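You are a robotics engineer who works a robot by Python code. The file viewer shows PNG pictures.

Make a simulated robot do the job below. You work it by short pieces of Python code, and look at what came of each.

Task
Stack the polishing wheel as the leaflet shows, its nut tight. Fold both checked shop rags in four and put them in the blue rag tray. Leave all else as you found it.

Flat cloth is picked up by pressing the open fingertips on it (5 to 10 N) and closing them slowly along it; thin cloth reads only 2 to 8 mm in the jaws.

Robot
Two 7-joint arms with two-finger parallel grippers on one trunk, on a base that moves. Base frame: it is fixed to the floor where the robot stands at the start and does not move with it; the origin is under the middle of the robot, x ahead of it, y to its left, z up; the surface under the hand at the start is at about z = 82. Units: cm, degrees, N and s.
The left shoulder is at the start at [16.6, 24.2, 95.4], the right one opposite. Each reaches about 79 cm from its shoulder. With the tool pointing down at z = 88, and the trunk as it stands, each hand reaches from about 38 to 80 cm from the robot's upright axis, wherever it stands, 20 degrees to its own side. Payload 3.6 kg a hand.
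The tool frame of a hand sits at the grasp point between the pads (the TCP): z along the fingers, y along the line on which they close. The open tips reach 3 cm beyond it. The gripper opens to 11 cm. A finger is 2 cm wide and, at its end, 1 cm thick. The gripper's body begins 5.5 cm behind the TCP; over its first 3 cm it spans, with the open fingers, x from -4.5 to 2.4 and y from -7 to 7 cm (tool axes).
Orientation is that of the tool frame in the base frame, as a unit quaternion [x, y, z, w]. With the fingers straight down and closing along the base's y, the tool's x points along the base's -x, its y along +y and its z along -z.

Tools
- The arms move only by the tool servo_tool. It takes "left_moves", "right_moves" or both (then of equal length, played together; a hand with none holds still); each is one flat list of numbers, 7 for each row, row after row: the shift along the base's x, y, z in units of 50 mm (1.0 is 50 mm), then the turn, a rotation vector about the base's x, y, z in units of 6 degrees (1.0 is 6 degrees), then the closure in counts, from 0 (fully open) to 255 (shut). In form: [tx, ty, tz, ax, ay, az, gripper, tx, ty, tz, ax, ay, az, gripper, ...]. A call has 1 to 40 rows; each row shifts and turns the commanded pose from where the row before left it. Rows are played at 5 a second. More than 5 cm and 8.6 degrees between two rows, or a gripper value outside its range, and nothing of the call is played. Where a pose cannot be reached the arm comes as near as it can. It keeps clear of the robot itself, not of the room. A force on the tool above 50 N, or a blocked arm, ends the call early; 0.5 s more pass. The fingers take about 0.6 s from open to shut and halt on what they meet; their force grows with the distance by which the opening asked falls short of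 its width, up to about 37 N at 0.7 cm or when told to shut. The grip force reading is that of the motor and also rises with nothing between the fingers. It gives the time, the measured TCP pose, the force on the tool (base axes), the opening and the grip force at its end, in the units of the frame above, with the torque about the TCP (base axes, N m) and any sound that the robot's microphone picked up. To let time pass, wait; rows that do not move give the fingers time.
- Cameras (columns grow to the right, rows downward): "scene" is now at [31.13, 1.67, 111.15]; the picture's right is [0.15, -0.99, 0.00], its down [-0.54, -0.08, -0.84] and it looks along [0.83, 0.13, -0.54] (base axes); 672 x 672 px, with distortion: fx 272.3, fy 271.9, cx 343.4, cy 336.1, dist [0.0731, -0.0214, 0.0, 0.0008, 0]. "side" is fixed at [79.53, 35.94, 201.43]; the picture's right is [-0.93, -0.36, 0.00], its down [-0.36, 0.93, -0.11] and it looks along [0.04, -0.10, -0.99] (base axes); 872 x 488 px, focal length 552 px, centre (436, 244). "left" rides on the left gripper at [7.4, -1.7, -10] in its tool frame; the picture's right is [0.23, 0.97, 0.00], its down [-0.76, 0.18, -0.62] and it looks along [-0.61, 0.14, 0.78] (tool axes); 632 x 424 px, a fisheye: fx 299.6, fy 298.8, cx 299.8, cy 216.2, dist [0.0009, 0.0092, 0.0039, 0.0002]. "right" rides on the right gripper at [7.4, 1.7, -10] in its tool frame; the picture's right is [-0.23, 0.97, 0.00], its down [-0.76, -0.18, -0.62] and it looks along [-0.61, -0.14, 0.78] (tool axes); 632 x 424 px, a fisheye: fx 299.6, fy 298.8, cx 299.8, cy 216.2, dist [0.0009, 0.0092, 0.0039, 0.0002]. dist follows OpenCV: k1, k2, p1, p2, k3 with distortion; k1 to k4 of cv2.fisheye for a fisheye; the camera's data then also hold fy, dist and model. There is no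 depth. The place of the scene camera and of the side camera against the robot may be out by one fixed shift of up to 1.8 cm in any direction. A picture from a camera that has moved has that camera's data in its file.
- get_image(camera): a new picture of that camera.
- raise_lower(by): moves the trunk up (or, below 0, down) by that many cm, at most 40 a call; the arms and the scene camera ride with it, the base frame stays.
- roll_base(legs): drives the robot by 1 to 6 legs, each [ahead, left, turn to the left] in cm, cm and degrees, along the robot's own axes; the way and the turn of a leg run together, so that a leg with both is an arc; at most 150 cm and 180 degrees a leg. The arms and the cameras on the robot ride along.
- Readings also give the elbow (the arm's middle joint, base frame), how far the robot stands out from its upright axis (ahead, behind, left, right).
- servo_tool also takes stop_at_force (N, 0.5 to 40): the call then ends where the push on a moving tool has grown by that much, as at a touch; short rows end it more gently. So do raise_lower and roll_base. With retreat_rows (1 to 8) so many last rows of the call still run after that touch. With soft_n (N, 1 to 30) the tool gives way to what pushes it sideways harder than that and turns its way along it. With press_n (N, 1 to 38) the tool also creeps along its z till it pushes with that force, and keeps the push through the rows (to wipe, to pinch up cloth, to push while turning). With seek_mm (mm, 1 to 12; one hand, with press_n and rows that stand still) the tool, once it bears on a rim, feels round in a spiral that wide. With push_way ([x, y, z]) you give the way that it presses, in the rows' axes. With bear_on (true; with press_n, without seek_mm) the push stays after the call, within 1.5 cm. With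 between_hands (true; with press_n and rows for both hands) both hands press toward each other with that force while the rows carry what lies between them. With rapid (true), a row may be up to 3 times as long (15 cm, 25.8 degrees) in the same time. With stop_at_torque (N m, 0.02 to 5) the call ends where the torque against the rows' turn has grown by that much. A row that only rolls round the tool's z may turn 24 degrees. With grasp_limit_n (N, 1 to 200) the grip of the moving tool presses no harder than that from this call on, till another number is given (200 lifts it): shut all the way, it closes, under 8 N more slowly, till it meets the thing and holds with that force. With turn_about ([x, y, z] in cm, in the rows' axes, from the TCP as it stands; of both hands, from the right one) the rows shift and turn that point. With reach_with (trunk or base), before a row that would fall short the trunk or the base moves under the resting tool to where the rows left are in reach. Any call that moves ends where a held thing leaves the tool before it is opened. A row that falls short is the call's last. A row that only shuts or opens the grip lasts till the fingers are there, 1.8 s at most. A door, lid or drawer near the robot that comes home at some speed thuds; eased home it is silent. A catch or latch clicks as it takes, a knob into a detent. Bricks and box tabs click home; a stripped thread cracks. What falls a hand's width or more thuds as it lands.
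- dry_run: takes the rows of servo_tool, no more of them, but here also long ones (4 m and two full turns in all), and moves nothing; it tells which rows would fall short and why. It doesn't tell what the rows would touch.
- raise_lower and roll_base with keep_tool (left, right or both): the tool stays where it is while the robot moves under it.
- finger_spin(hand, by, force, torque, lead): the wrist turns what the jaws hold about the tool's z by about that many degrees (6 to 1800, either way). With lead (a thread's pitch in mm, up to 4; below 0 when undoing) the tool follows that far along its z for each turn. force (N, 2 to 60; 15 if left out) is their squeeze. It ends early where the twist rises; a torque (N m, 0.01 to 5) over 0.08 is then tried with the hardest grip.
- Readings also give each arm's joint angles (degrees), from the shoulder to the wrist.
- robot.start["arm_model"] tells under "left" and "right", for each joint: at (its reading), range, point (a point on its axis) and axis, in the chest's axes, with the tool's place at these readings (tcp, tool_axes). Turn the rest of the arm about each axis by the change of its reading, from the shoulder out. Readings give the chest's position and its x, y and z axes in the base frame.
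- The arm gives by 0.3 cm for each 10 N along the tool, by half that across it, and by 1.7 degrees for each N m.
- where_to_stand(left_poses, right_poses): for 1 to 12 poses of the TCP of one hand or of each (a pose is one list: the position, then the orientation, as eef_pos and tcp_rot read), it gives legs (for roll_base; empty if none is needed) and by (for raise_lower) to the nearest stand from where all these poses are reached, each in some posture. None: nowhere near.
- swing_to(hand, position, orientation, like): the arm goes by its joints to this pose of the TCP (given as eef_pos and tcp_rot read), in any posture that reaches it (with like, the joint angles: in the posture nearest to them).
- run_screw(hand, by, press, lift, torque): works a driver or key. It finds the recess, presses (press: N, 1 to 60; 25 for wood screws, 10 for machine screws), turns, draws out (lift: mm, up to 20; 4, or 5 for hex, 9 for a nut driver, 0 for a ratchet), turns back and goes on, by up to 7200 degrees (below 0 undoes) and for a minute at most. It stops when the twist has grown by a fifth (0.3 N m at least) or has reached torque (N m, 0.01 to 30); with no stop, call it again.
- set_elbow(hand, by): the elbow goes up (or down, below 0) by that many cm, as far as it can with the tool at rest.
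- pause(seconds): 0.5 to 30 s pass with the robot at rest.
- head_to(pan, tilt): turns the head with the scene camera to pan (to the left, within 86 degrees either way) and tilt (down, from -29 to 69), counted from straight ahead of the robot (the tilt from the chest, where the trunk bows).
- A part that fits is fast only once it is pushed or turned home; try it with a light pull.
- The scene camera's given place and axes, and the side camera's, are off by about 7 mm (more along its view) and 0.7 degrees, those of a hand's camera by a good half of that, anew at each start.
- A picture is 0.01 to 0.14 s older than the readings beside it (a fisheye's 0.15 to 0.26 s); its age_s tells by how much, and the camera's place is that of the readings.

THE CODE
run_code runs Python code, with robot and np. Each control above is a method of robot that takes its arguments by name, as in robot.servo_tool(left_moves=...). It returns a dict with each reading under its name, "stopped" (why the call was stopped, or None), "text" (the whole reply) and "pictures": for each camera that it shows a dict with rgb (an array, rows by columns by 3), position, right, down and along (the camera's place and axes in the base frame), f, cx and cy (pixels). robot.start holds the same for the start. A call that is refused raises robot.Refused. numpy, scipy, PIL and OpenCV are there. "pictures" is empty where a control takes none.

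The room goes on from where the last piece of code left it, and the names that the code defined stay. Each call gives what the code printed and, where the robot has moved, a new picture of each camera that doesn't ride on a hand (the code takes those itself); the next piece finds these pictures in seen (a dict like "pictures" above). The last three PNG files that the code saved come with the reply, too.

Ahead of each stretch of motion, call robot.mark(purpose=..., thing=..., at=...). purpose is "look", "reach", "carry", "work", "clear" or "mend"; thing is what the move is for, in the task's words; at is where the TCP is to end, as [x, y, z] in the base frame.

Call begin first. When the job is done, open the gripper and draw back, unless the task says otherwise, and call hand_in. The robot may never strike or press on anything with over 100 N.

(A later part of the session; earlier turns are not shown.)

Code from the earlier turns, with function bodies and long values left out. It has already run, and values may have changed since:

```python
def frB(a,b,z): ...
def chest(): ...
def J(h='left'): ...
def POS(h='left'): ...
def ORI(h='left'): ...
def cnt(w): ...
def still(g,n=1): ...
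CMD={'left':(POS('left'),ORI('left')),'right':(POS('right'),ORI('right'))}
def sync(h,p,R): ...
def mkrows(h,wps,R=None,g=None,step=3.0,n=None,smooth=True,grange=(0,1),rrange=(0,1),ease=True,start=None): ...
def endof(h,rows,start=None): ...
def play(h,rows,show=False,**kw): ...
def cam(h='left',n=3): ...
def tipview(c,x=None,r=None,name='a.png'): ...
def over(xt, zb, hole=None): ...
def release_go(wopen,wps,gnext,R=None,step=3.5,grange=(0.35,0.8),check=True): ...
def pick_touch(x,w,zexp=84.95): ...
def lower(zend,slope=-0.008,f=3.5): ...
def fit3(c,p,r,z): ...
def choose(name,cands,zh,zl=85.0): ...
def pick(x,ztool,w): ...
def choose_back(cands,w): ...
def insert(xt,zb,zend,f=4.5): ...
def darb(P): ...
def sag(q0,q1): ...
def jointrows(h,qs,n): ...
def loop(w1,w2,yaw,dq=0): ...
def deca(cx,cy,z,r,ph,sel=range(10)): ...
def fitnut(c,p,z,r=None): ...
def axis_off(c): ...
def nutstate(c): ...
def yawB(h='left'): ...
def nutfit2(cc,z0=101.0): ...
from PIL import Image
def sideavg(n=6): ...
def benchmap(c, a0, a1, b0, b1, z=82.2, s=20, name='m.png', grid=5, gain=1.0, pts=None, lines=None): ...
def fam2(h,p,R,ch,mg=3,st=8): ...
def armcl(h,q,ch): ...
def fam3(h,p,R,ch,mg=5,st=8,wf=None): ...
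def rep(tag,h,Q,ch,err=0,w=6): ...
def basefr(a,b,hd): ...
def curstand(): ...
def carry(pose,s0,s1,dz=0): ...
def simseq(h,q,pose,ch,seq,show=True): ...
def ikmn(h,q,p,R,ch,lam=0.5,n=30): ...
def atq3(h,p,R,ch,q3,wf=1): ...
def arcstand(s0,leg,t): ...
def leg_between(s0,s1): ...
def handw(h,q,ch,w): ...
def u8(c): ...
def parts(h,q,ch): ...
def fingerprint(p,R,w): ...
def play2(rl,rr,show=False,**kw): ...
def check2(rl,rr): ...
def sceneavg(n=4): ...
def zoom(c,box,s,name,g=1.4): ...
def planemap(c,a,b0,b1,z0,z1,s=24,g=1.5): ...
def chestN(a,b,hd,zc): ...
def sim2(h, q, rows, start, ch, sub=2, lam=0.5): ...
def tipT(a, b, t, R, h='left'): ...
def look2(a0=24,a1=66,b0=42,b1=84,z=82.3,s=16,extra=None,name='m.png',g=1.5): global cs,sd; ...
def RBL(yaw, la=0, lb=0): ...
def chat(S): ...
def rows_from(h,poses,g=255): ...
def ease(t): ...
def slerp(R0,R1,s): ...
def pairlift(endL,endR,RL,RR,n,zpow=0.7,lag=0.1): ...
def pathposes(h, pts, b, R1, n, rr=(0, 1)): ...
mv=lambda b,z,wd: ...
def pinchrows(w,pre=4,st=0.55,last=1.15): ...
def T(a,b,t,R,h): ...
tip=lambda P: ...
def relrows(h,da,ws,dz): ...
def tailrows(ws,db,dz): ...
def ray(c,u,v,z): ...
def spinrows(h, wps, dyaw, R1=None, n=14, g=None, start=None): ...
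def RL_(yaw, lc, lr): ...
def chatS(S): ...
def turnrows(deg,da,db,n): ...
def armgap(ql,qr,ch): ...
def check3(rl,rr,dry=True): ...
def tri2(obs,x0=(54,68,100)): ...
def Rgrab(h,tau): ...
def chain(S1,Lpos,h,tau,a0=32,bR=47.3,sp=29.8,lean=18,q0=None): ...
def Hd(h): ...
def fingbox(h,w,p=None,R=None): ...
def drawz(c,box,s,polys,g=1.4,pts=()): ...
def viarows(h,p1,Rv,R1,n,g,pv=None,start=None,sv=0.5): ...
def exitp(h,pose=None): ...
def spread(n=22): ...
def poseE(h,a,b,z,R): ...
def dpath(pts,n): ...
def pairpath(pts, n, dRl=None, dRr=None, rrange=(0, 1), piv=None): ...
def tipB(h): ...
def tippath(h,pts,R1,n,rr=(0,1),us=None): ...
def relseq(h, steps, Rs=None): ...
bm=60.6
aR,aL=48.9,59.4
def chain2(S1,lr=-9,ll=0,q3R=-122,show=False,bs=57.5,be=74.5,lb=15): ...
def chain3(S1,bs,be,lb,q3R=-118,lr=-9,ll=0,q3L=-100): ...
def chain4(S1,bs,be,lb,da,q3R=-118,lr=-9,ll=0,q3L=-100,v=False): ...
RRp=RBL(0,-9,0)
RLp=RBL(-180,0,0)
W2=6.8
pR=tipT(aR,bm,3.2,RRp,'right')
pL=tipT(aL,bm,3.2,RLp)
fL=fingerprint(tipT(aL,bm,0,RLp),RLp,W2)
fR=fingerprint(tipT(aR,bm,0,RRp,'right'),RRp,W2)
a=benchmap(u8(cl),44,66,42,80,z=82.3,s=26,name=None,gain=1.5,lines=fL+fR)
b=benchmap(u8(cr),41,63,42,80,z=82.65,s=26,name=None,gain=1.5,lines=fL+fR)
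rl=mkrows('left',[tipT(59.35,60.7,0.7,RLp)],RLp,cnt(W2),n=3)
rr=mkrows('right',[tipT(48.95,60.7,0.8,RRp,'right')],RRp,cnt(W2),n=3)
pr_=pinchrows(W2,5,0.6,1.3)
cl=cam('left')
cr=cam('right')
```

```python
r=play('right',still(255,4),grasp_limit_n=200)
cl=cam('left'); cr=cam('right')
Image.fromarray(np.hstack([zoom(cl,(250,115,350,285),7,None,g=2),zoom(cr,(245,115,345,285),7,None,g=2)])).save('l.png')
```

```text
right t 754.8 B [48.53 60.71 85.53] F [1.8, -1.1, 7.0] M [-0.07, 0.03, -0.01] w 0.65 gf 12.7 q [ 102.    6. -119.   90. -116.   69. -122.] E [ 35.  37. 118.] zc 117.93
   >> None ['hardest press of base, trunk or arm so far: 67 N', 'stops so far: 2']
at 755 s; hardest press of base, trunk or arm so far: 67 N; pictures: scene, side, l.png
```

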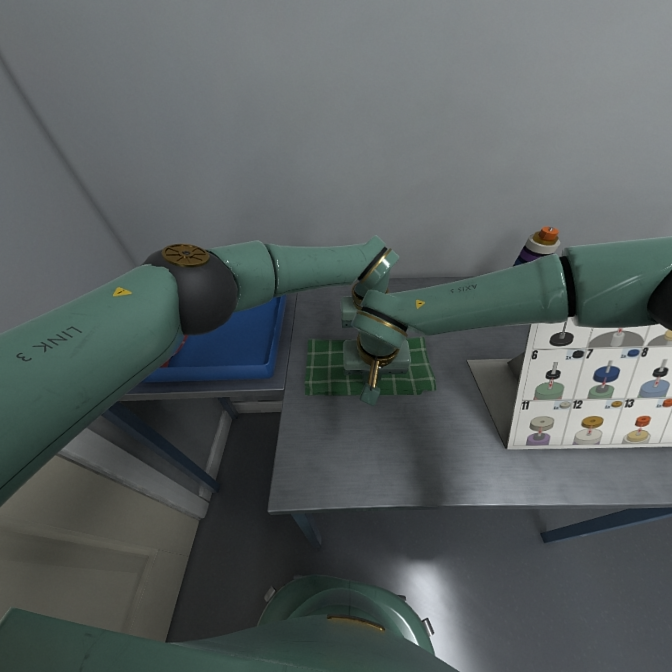

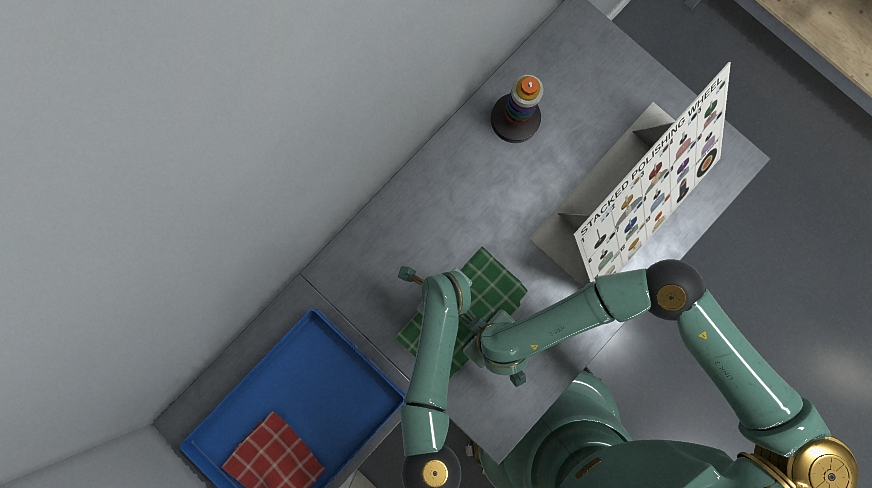

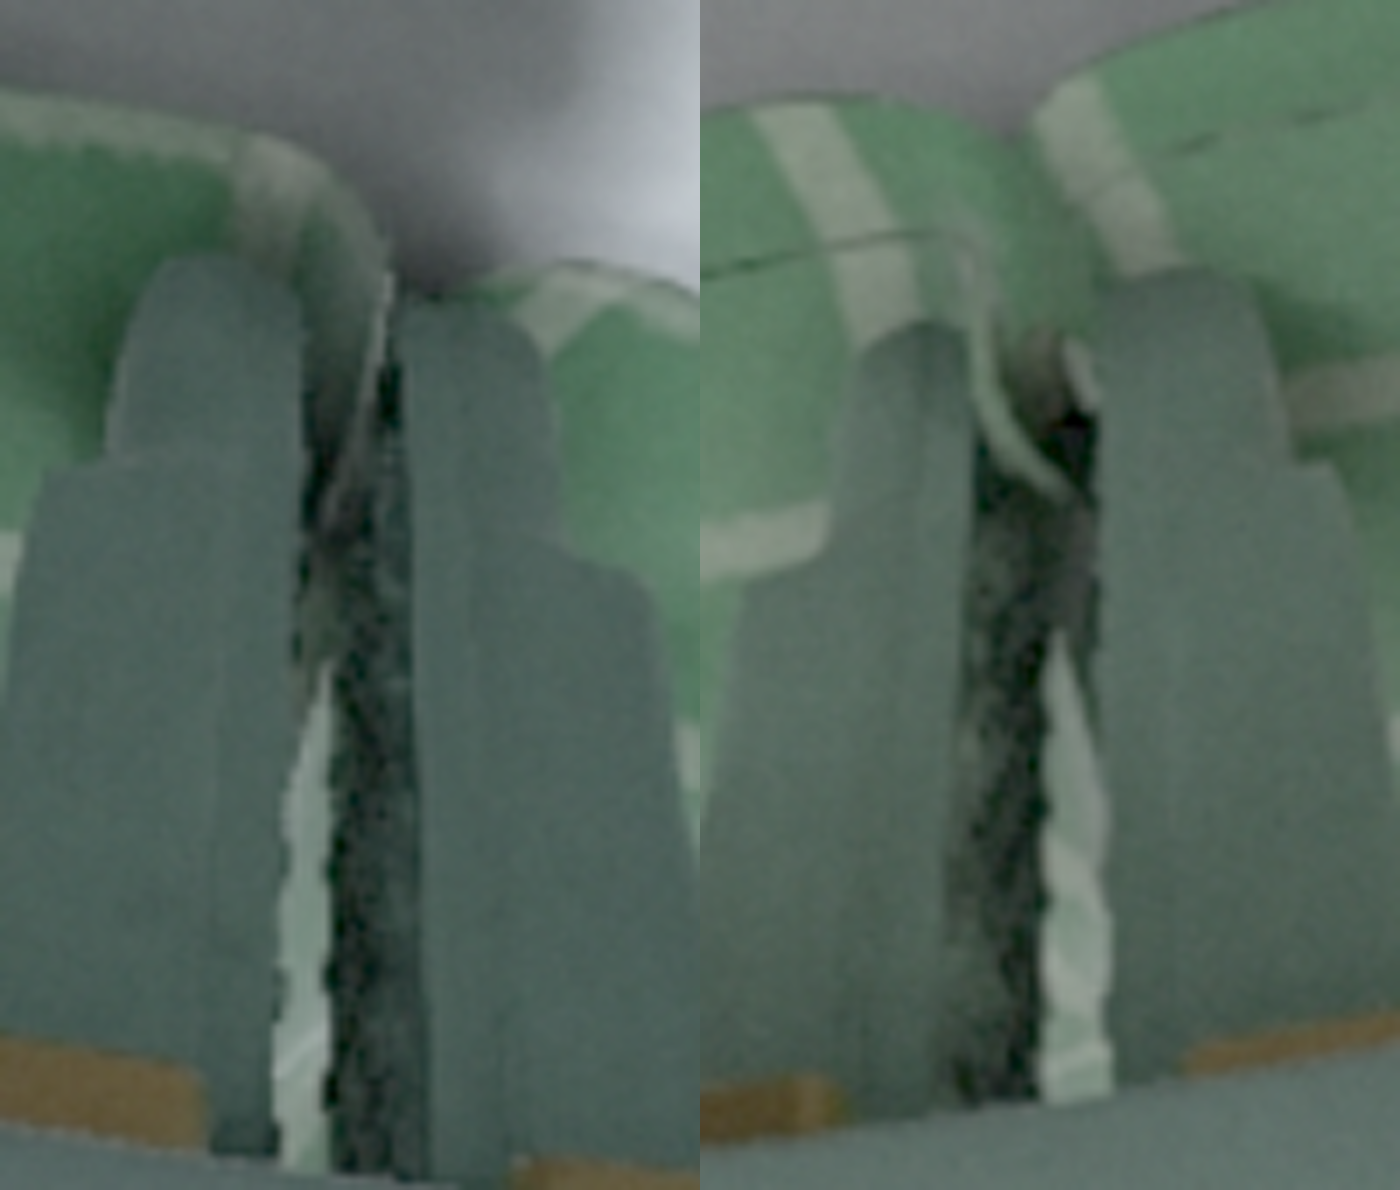

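```python
r=play('right',still(255,4),grasp_limit_n=34)
```

```text
right t 755.7 B [48.53 60.71 85.53] F [1.7, -1.2, 7.0] M [-0.04, 0.02, -0.01] w 0.65 gf 12.5 q [ 102.    6. -119.   90. -116.   69. -122.] E [ 35.  37. 118.] zc 117.93
   >> None ['hardest press of base, trunk or arm so far: 67 N', 'stops so far: 2']
at 756 s; hardest press of base, trunk or arm so far: 67 N; pictures: scene, side
```

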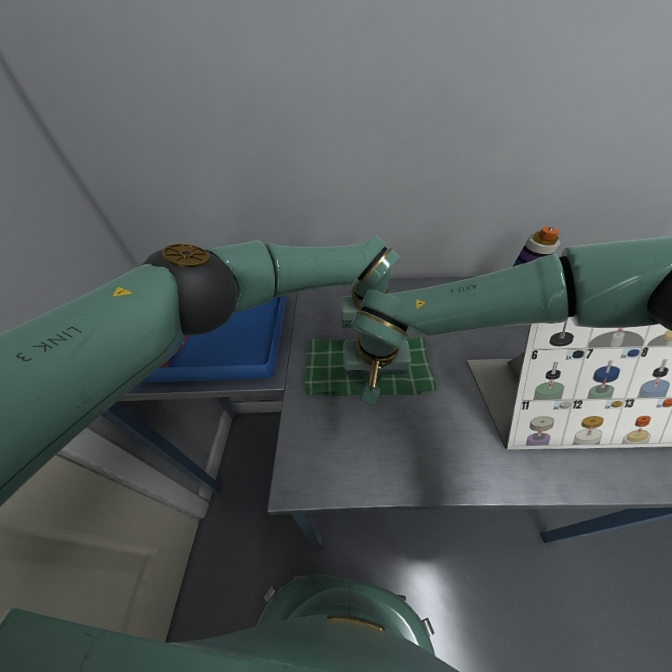

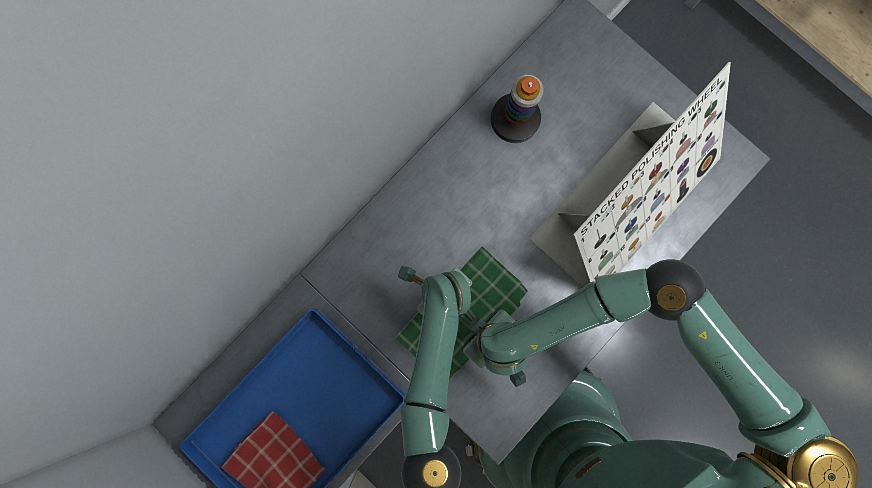

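```python
robot.mark(purpose='reach',thing='green rag, firm grip on the ridge',at=list(POS('right')+[0,0,0.2]))
rows=[[0,0,0.35/5,0,0,0,255],[0,0,0,0,0,0,255]]+still(cnt(1.5),1)+still(255,3)
r=play('right',rows,grasp_limit_n=200)
cr=cam('right')
Image.fromarray(np.hstack([zoom(cr,(170,80,430,290),4,None,g=1.7)])).save('l.png')
```

```text
right t 767.4 B [48.57 60.6  85.57] F [0.2, 0.0, 3.2] M [-0.01, 0.09, -0.01] w 0.65 gf 11.9 q [ 102.    6. -119.   90. -116.   69. -122.] E [ 35.  37. 118.] zc 117.93
   >> None ['hardest press of base, trunk or arm so far: 67 N', 'stops so far: 2']
at 767 s; hardest press of base, trunk or arm so far: 67 N; pictures: scene, side, l.png
```

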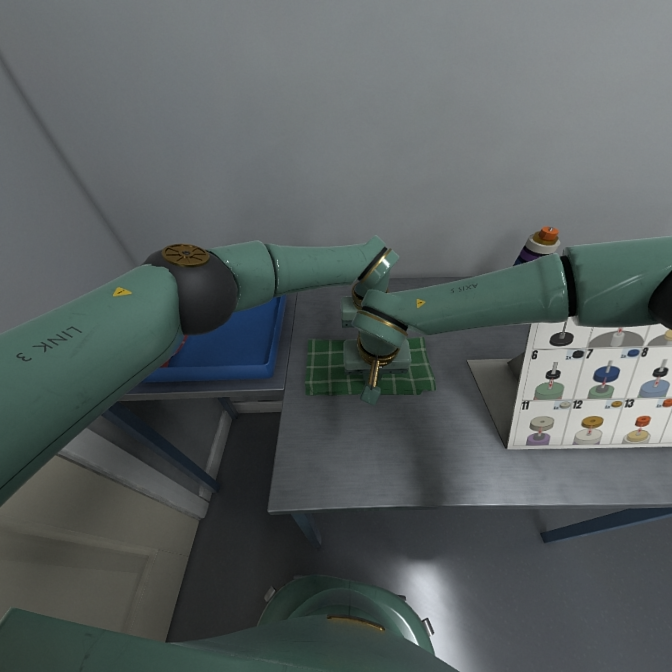

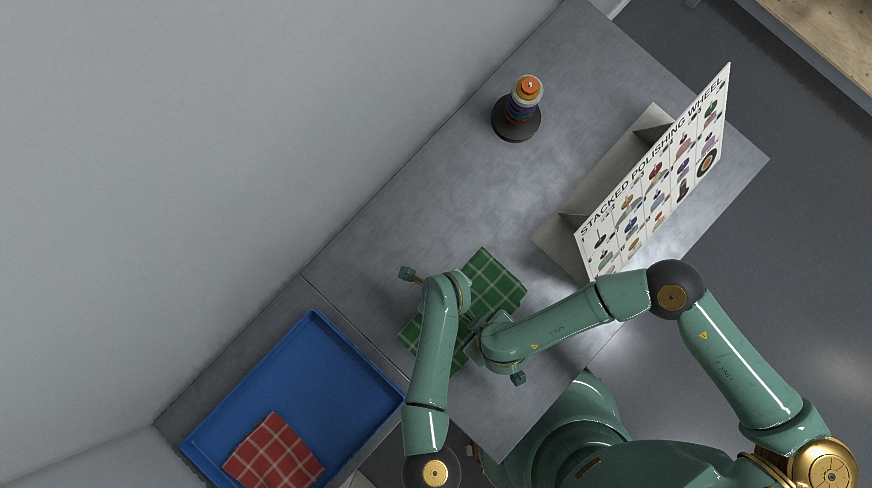

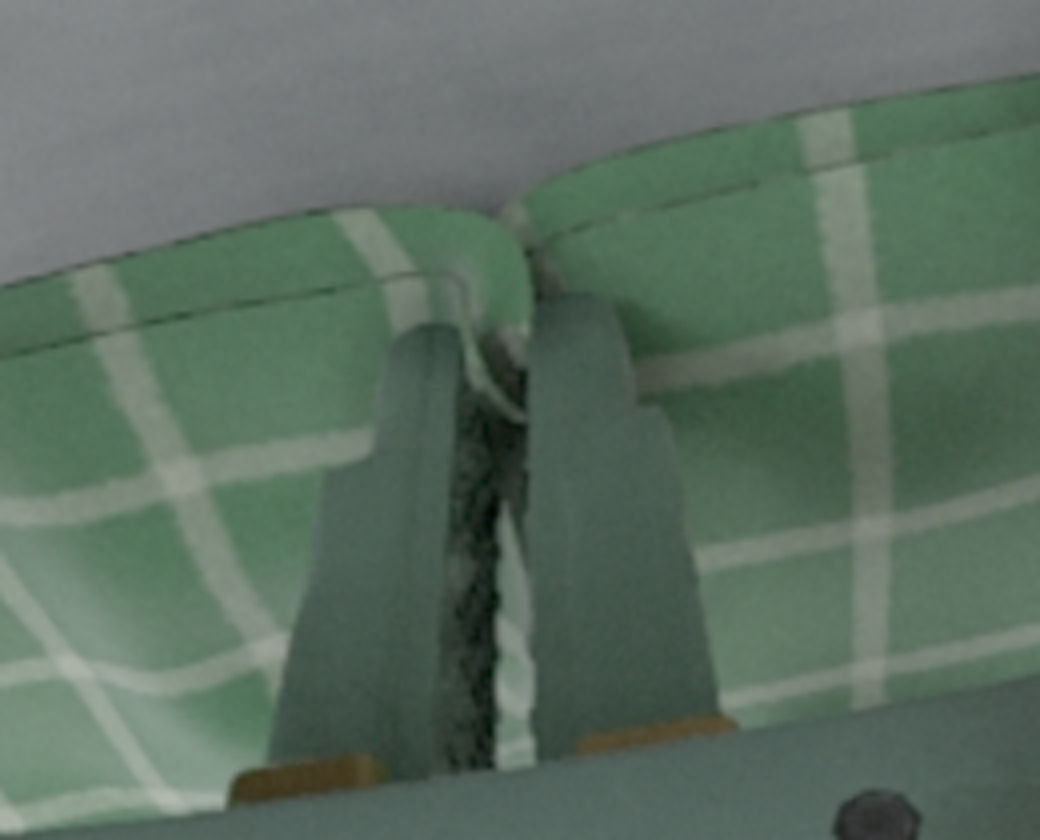

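```python
for h in('left','right'): CMD[h]=(POS(h),ORI(h))
print(tipB('left'),tipB('right'))
robot.mark(purpose='work',thing='green rag, second fold',at=list(POS('right')+[0,0,7]))
rl,rr=pairpath([(0,0,2.5),(-0.3,-0.3,7)],7); check3(rl,rr)
r=play2(rl,rr)
cl=cam('left'); cr=cam('right')
Image.fromarray(np.vstack([zoom(cl,(0,0,632,290),2,None),zoom(cr,(0,0,632,290),2,None)])).save('l.png')
```

```text
[59.28 60.63  0.14] [49.05 60.61  0.36]
chk        l q [  98.    2. -104.   55. -110.   93.   34.] E [ 43.  84. 117.] mg 23(j2) arm 17.5 hand 16.8 wall 16.0 arb 32.0 err 0.00
chk        r q [ 110.    9. -115.   95. -111.   75. -125.] E [ 34.  36. 123.] mg 29(j3) arm 8.3 hand 14.6 wall 33.1 arb 37.6 err 0.00
n 7 hand-hand min 2.8 end 2.8 elbow/leaflet min [18.3 18.3 12.8 12.7]
armgap min 11.2 end 11.5 | R j2 min 6 L j2 min -0
dry: every row is in reach
left t 769.3 B [59.07 60.38 91.7 ] F [0.1, -0.5, 0.9] M [0.07, 0.04, 0.02] w 0.47 gf 37.1 q [  98.    2. -104.   54. -110.   93.   34.] E [ 43.  84. 116.] zc 117.94
right t 769.3 B [48.31 60.34 92.46] F [0.7, -0.2, 0.0] M [0.0, 0.06, 0.0] w 0.61 gf 11.0 q [ 110.    9. -115.   95. -111.   74. -125.] E [ 34.  36. 123.] zc 117.94
   >> None ['hardest press of base, trunk or arm so far: 67 N', 'stops so far: 2']
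at 770 s; hardest press of base, trunk or arm so far: 67 N; pictures: scene, side, l.png
```

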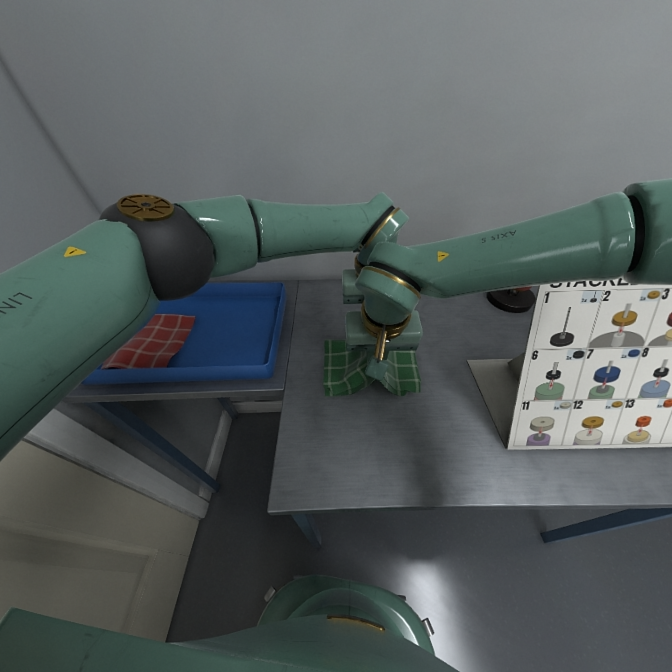

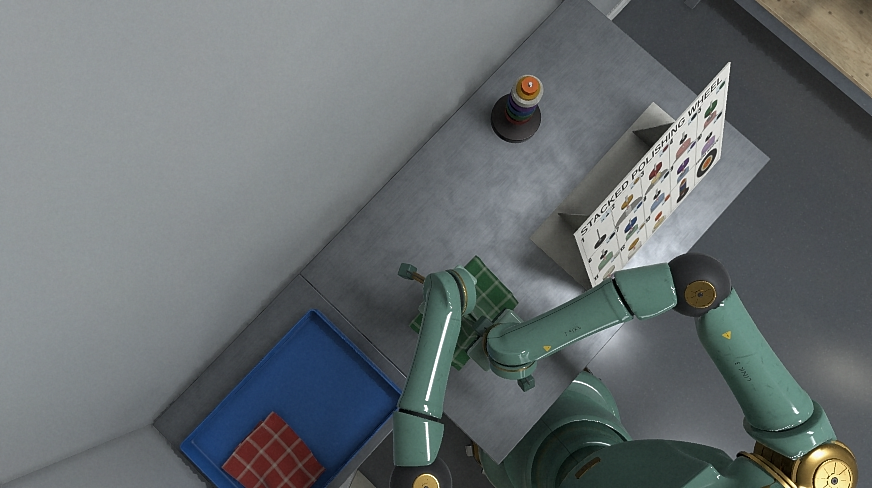

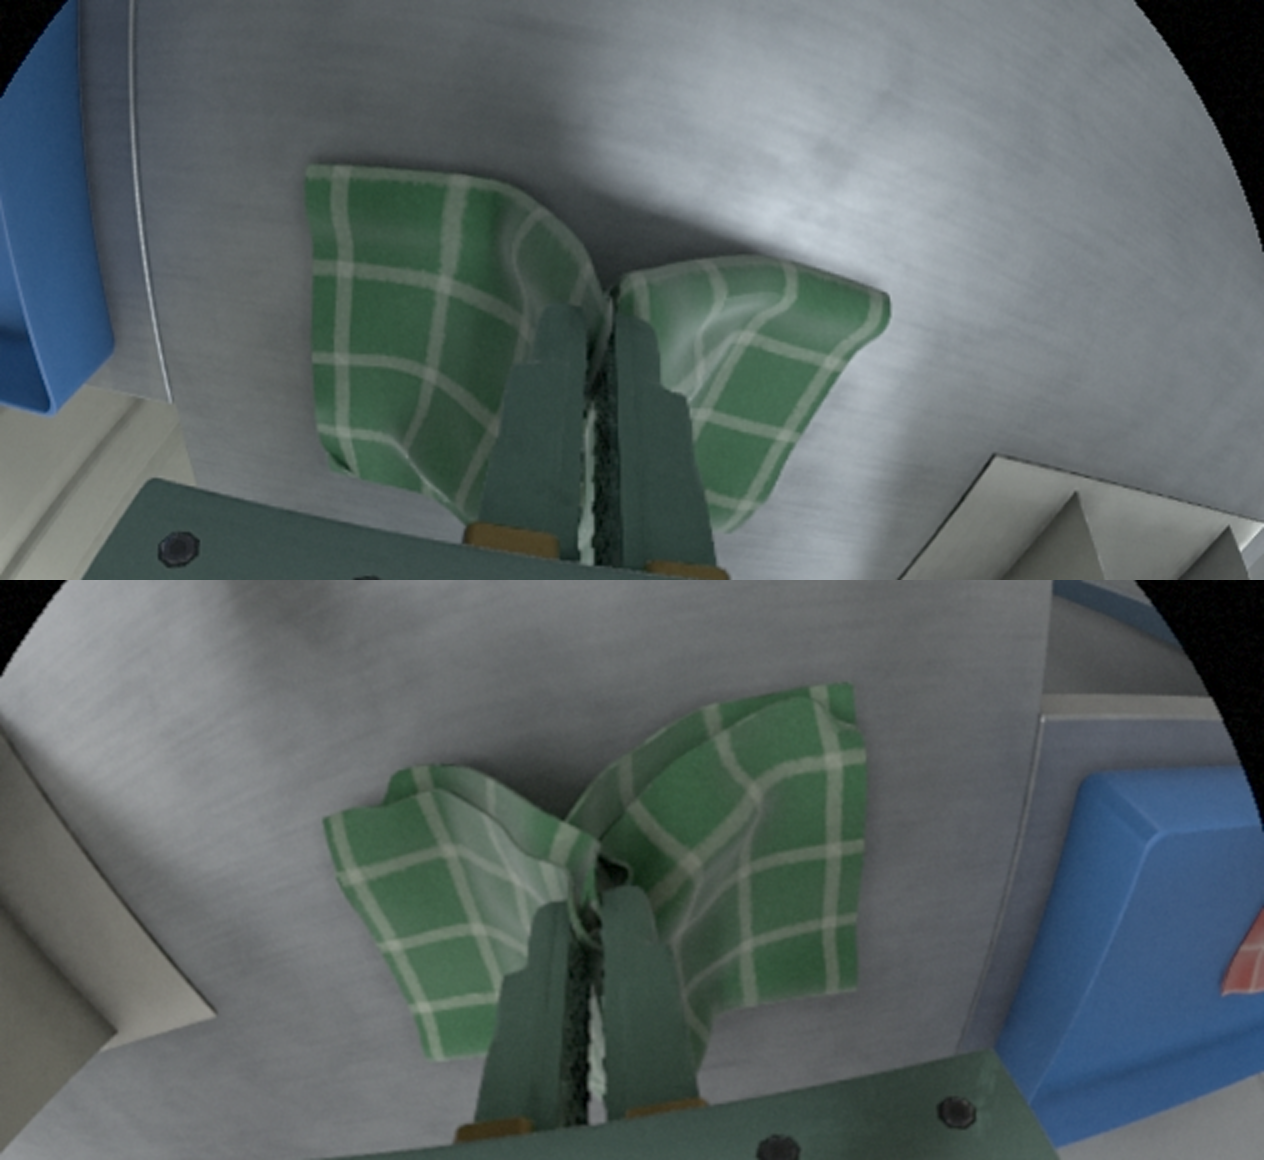

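```python
t=tipB('left'); print(t)
rl,rr=pairpath([(-0.6,-0.6,5.5),(-3.2,-3.4,8.8),(-7.6,-8.0,9.2)],13); check3(rl,rr)
r=play2(rl+still(255,3),rr+still(255,3)); print(parts('right',J('right'),chest()))
cl=cam('left'); cr=cam('right'); cs=sceneavg(2)
Image.fromarray(np.hstack([zoom(cl,(170,20,430,260),3,None),zoom(cr,(170,20,430,260),3,None)])).save('l.png')
zoom(cs,(350,300,500,450),6,'s.png')
```

```text
[59.07 60.37  6.8 ]
chk        l q [ 108.   -7. -101.   60. -108.  102.   44.] E [ 41.  80. 122.] mg 16(j2) arm 12.1 hand 6.7 wall 16.2 arb 29.7 err 0.00
chk        r q [ 125.   29. -113.  121. -107.   81. -125.] E [ 28.  27. 129.] mg 23(j4) arm 11.8 hand 9.2 wall 33.4 arb 37.6 err 0.00
n 13 hand-hand min 3.0 end 3.0 elbow/leaflet min [21.9 21.9 16.3 15.9]
armgap min 11.6 end 12.1 | R j2 min 9 L j2 min -7
dry: every row is in reach
left t 773.5 B [ 51.42  52.36 100.93] F [0.3, -0.5, 0.9] M [0.07, 0.07, 0.03] w 0.47 gf 36.8 q [ 108.   -7. -101.   60. -107.  101.   44.] E [ 41.  80. 122.] zc 117.94
right t 773.5 B [ 40.72  52.36 101.68] F [0.8, 0.0, 0.2] M [0.0, 0.1, 0.0] w 0.61 gf 10.6 q [ 125.   29. -113.  121. -107.   81. -125.] E [ 28.  27. 129.] zc 117.94
   >> None ['hardest press of base, trunk or arm so far: 67 N', 'stops so far: 2']
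[30.8 30.8 25.4 21.3]
at 775 s; hardest press of base, trunk or arm so far: 67 N; pictures: scene, side, l.png, s.png
```

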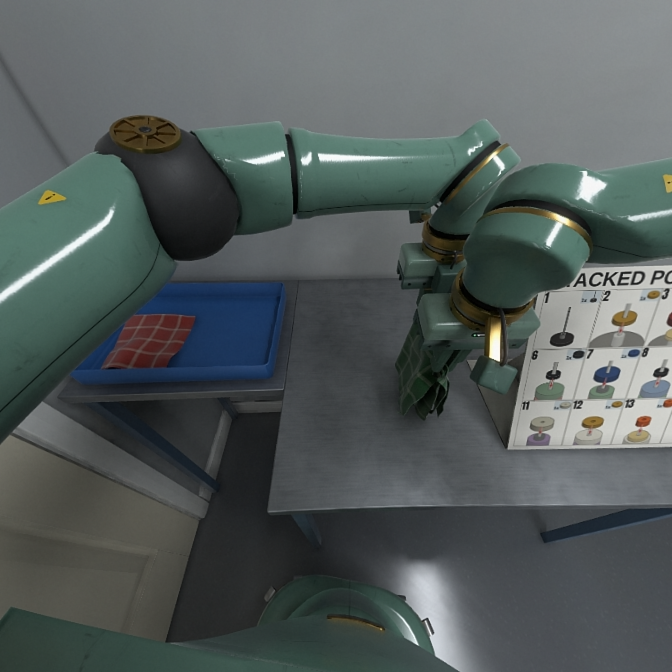

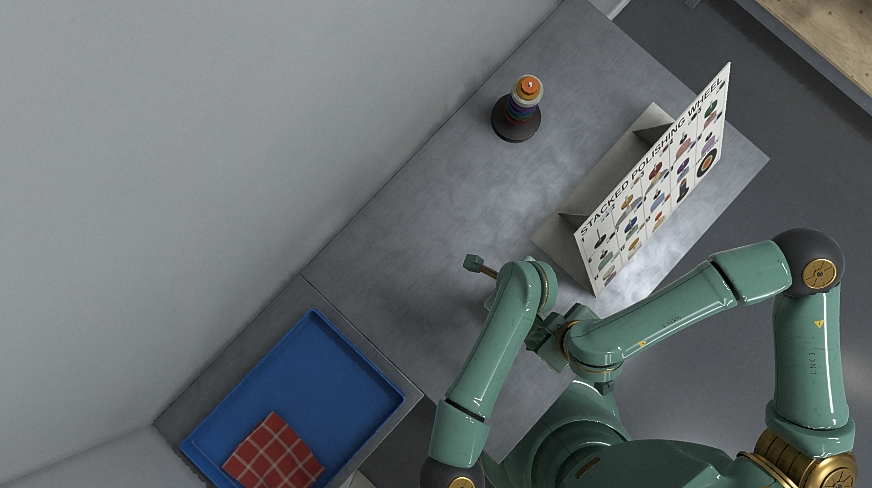

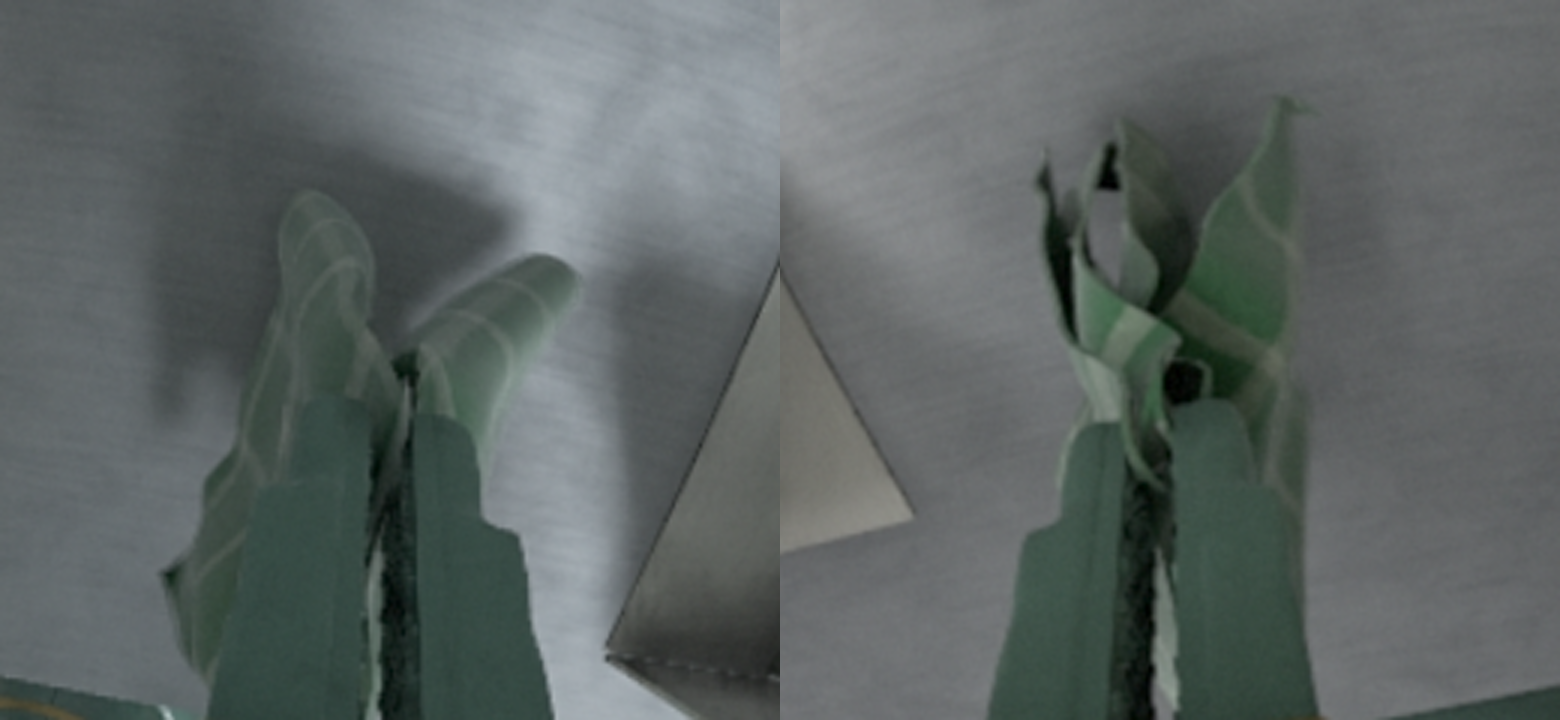

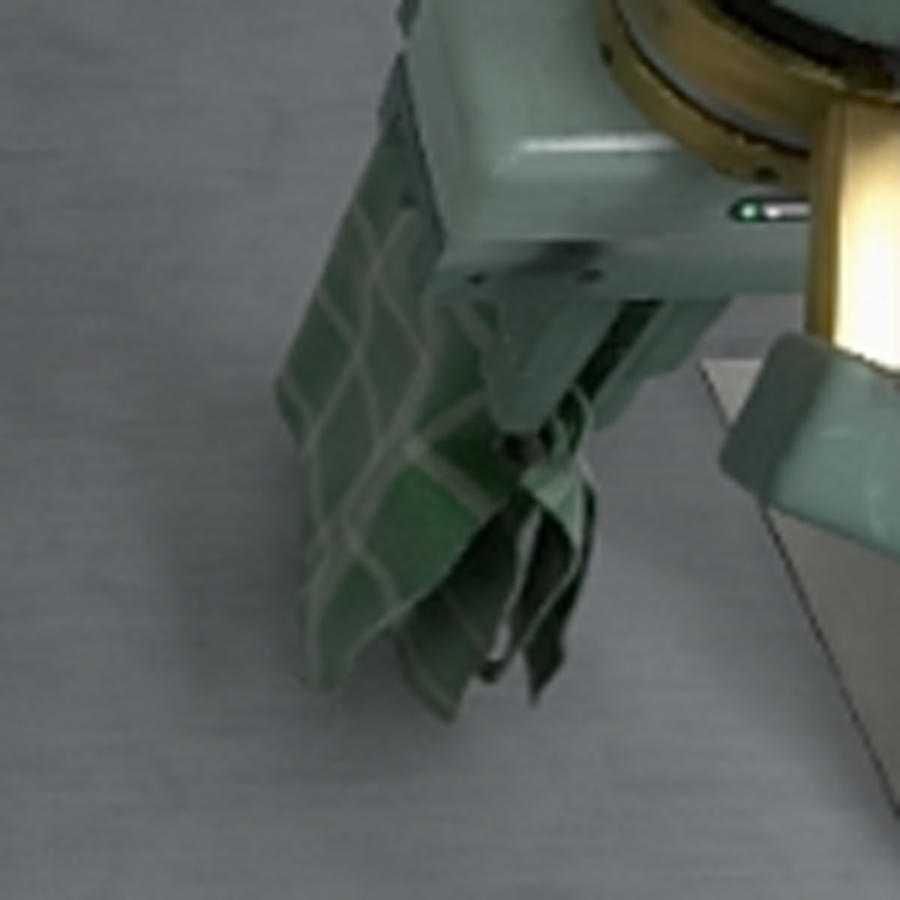

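```python
t0=tipB('left')[2]; print(tipB('left'),tipB('right'))
for lb,k in[(8,1.0),(14,1.0),(14,0.95)]:
    pts=[(0,k*x,t-t0) for x,t in[(0.3,14.2),(1.5,12.8),(4,11.6),(7.5,9.8),(11,7.3),(14.3,4.4),(16.6,2.3)]]
    rl,rr=pairpath(pts,18,RBL(-180,0,lb),RBL(0,-9,lb),rrange=(0.35,1)); print(lb,k); check3(rl,rr)
```

```text
[51.47 52.37 16.  ] [41.15 52.31 16.56]
8 1.0
chk        l q [  93.   29. -104.   95. -117.   78.   56.] E [ 43.  99. 114.] mg 17(j2) arm 11.2 hand 6.8 wall 23.8 arb 29.6 err 0.00
chk        r q [ 107.  -11. -118.   94. -116.   82. -109.] E [ 35.  47. 120.] mg 12(j2) arm 14.9 hand 8.9 wall 40.9 arb 38.0 err 0.00
n 18 hand-hand min 2.9 end 2.9 elbow/leaflet min [20.6 20.6 19.4 19.4]
armgap min 12.1 end 12.1 | R j2 min -11 L j2 min -6
dry: every row is in reach
14 1.0
chk        l q [  90.   33. -101.   98. -116.   73.   55.] E [ 42. 101. 113.] mg 17(j2) arm 11.2 hand 6.8 wall 23.8 arb 29.6 err 0.00
chk        r q [ 108.  -16. -120.   89. -114.   87. -111.] E [ 35.  49. 121.] mg 7(j2) arm 15.2 hand 8.9 wall 40.9 arb 38.0 err 0.00
n 18 hand-hand min 2.9 end 2.9 elbow/leaflet min [21.7 21.7 19.9 19.7]
armgap min 12.1 end 12.1 | R j2 min -16 L j2 min -6
dry: every row is in reach
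14 0.95
chk        l q [  90.   32. -101.   97. -116.   74.   55.] E [ 42. 100. 113.] mg 17(j2) arm 11.2 hand 6.8 wall 23.8 arb 29.6 err 0.00
chk        r q [ 108.  -15. -120.   91. -115.   86. -111.] E [ 35.  49. 121.] mg 8(j2) arm 15.2 hand 8.8 wall 40.9 arb 38.0 err 0.00
n 18 hand-hand min 2.9 end 2.9 elbow/leaflet min [21.6 21.6 19.8 19.7]
armgap min 12.1 end 12.1 | R j2 min -15 L j2 min -6
dry: every row is in reach
at 776 s; hardest press of base, trunk or arm so far: 67 N; pictures: scene, side
```

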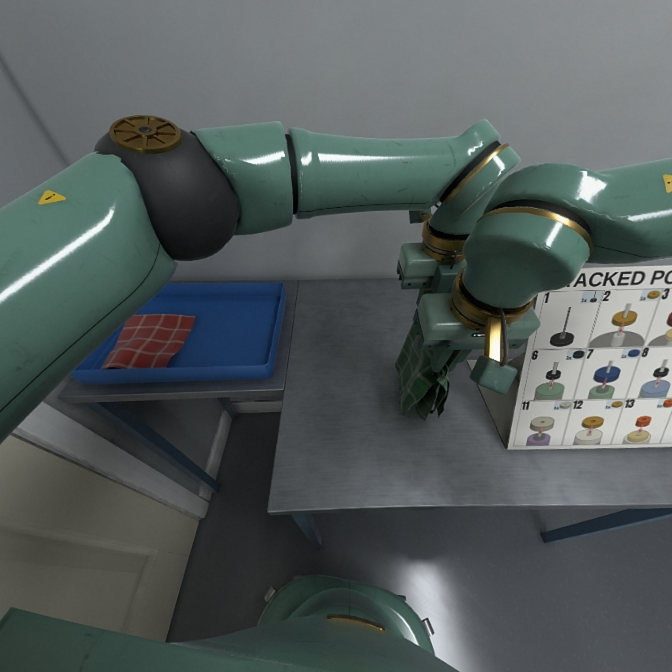

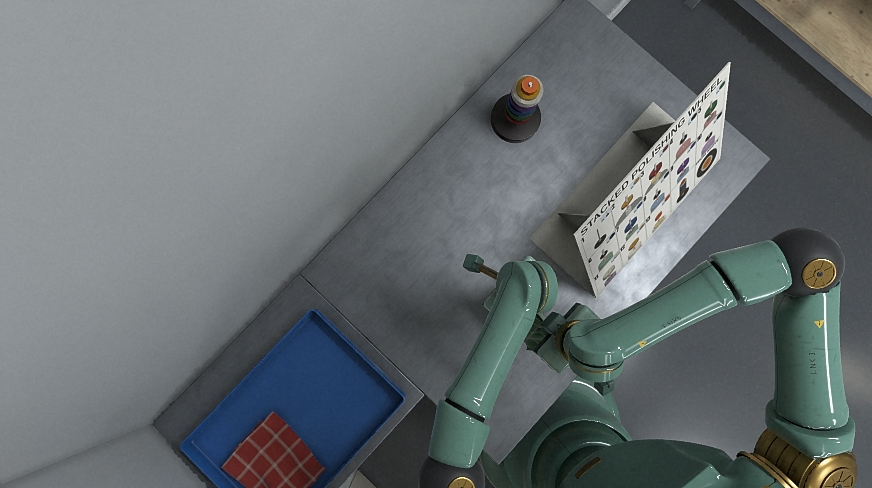

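```python
pts=[(0,x,t-t0) for x,t in[(0.3,14.2),(1.5,12.9),(4,11.8),(7.5,10.0),(11,7.4),(14.2,4.4),(16.3,2.3)]]
rl,rr=pairpath(pts,20,RBL(-180,0,8),RBL(0,-9,5),rrange=(0.35,1)); check3(rl,rr)
robot.mark(purpose='work',thing='green rag, second fold',at=list(endof('right',rr)[0]))
k=13
r=play2(rl[:k],rr[:k]); print(tipB('left'),parts('right',J('right'),chest()))
cl=cam('left'); cr=cam('right'); look2(33,59,46,76,s=22)
Image.fromarray(np.hstack([zoom(cl,(230,20,530,260),3,None),zoom(cr,(70,20,370,260),3,None)])).save('l.png')
```

```text
chk        l q [  93.   28. -104.   95. -117.   79.   56.] E [ 43.  98. 114.] mg 17(j2) arm 11.2 hand 6.8 wall 23.8 arb 29.6 err 0.00
chk        r q [ 106.   -8. -117.   96. -118.   79. -107.] E [ 35.  45. 120.] mg 15(j2) arm 14.4 hand 8.9 wall 40.9 arb 38.0 err 0.00
n 20 hand-hand min 3.0 end 3.0 elbow/leaflet min [19.9 19.9 19.1 19.1]
armgap min 12.1 end 12.1 | R j2 min -8 L j2 min -6
dry: every row is in reach
left t 778.8 B [51.38 63.91 92.06] F [0.3, -0.4, 0.8] M [0.06, 0.06, 0.01] w 0.47 gf 36.6 q [ 100.   18. -103.   88. -114.   87.   55.] E [ 44.  92. 117.] zc 117.94
right t 778.8 B [40.67 63.76 92.79] F [0.7, -0.2, 0.2] M [0.01, 0.09, 0.0] w 0.61 gf 10.6 q [ 113.    4. -114.  108. -116.   79. -109.] E [ 34.  39. 124.] zc 117.94
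   >> None ['hardest press of base, trunk or arm so far: 67 N', 'stops so far: 2']
[51.47 63.68  7.13] [22.1 22.1 19.2 19.2]
at 779 s; hardest press of base, trunk or arm so far: 67 N; pictures: scene, side, m.png, l.png
```

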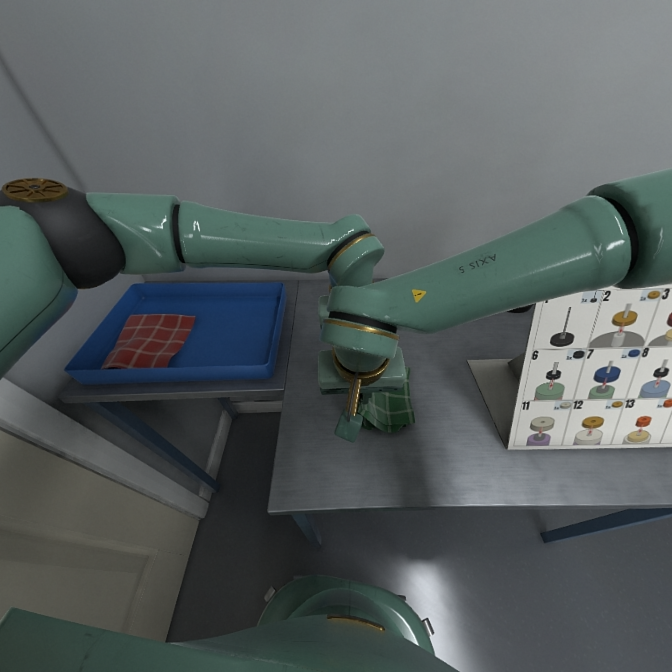

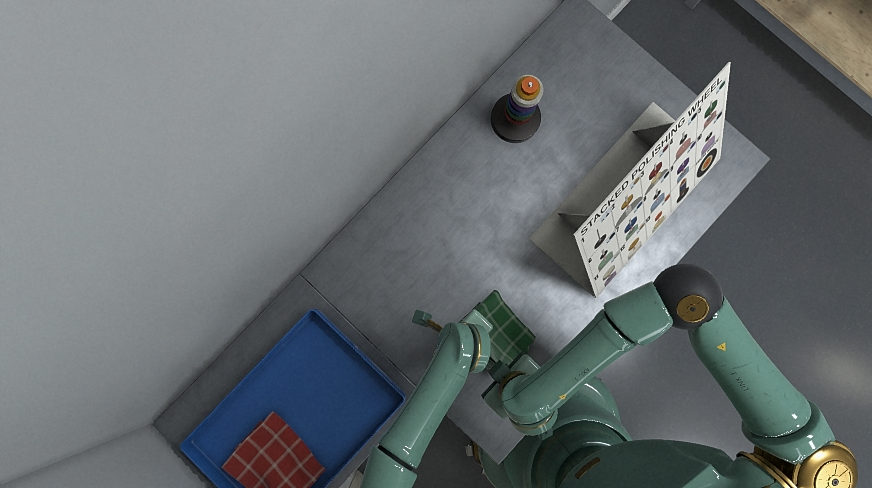

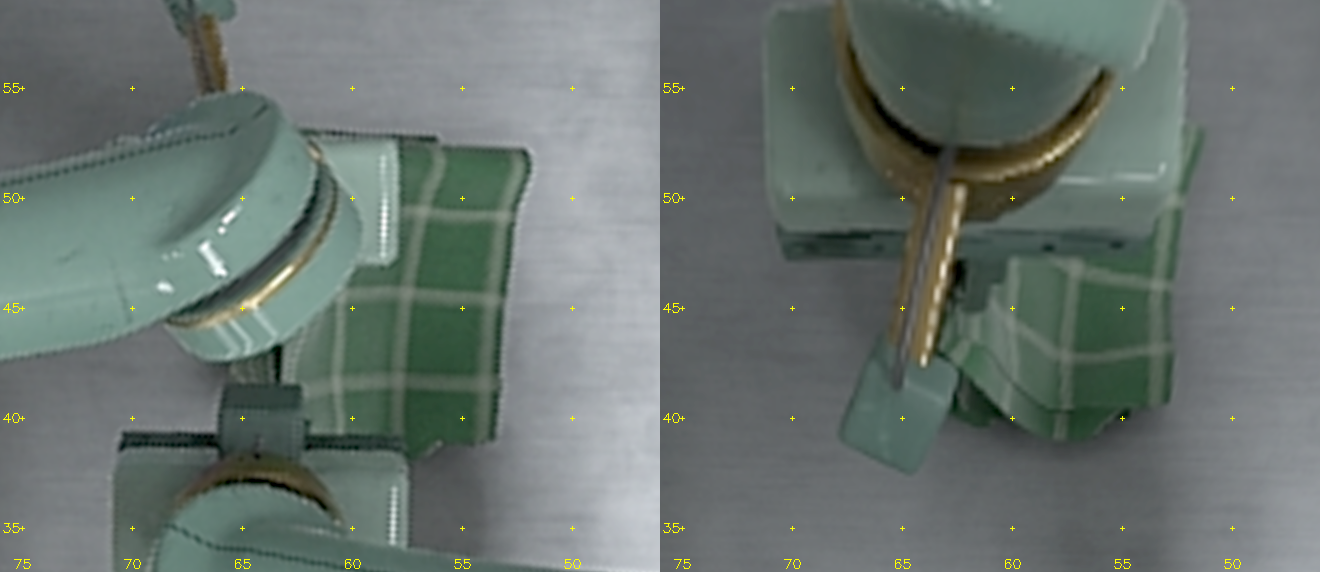

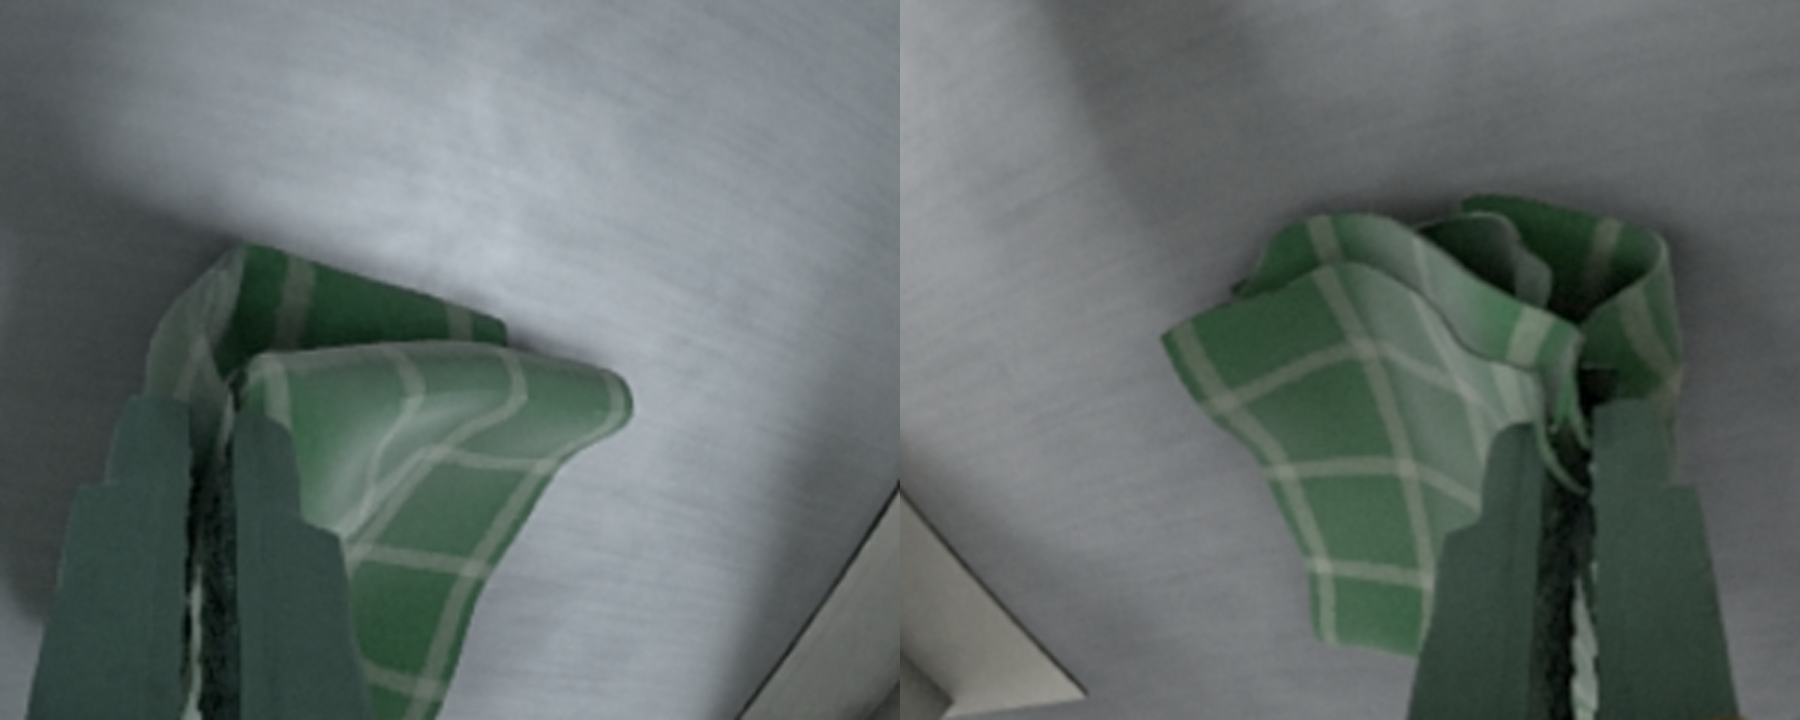

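```python
r=play2(rl[k:]+still(255,1),rr[k:]+still(255,1)); print(tipB('left'),tipB('right'),parts('right',J('right'),chest()))
cl=cam('left'); cr=cam('right'); look2(33,59,46,76,s=22)
Image.fromarray(np.hstack([zoom(cl,(230,20,560,260),3,None),zoom(cr,(40,20,370,260),3,None)])).save('l.png')
```

```text
left t 780.8 B [51.45 69.12 87.21] F [-0.4, -0.2, 0.9] M [0.1, 0.04, 0.01] w 0.47 gf 36.9 q [  93.   28. -104.   95. -117.   78.   56.] E [ 43.  98. 114.] zc 117.94
right t 780.8 B [40.69 68.94 88.02] F [0.9, -0.3, -0.1] M [0.01, 0.02, 0.0] w 0.61 gf 10.2 q [ 106.   -8. -117.   96. -117.   79. -107.] E [ 35.  45. 120.] zc 117.94
   >> None ['hardest press of base, trunk or arm so far: 67 N', 'stops so far: 2']
[51.47 68.67  2.3 ] [41.15 68.61  2.86] [20.  20.  19.6 20.4]
at 781 s; hardest press of base, trunk or arm so far: 67 N; pictures: scene, side, m.png, l.png
```

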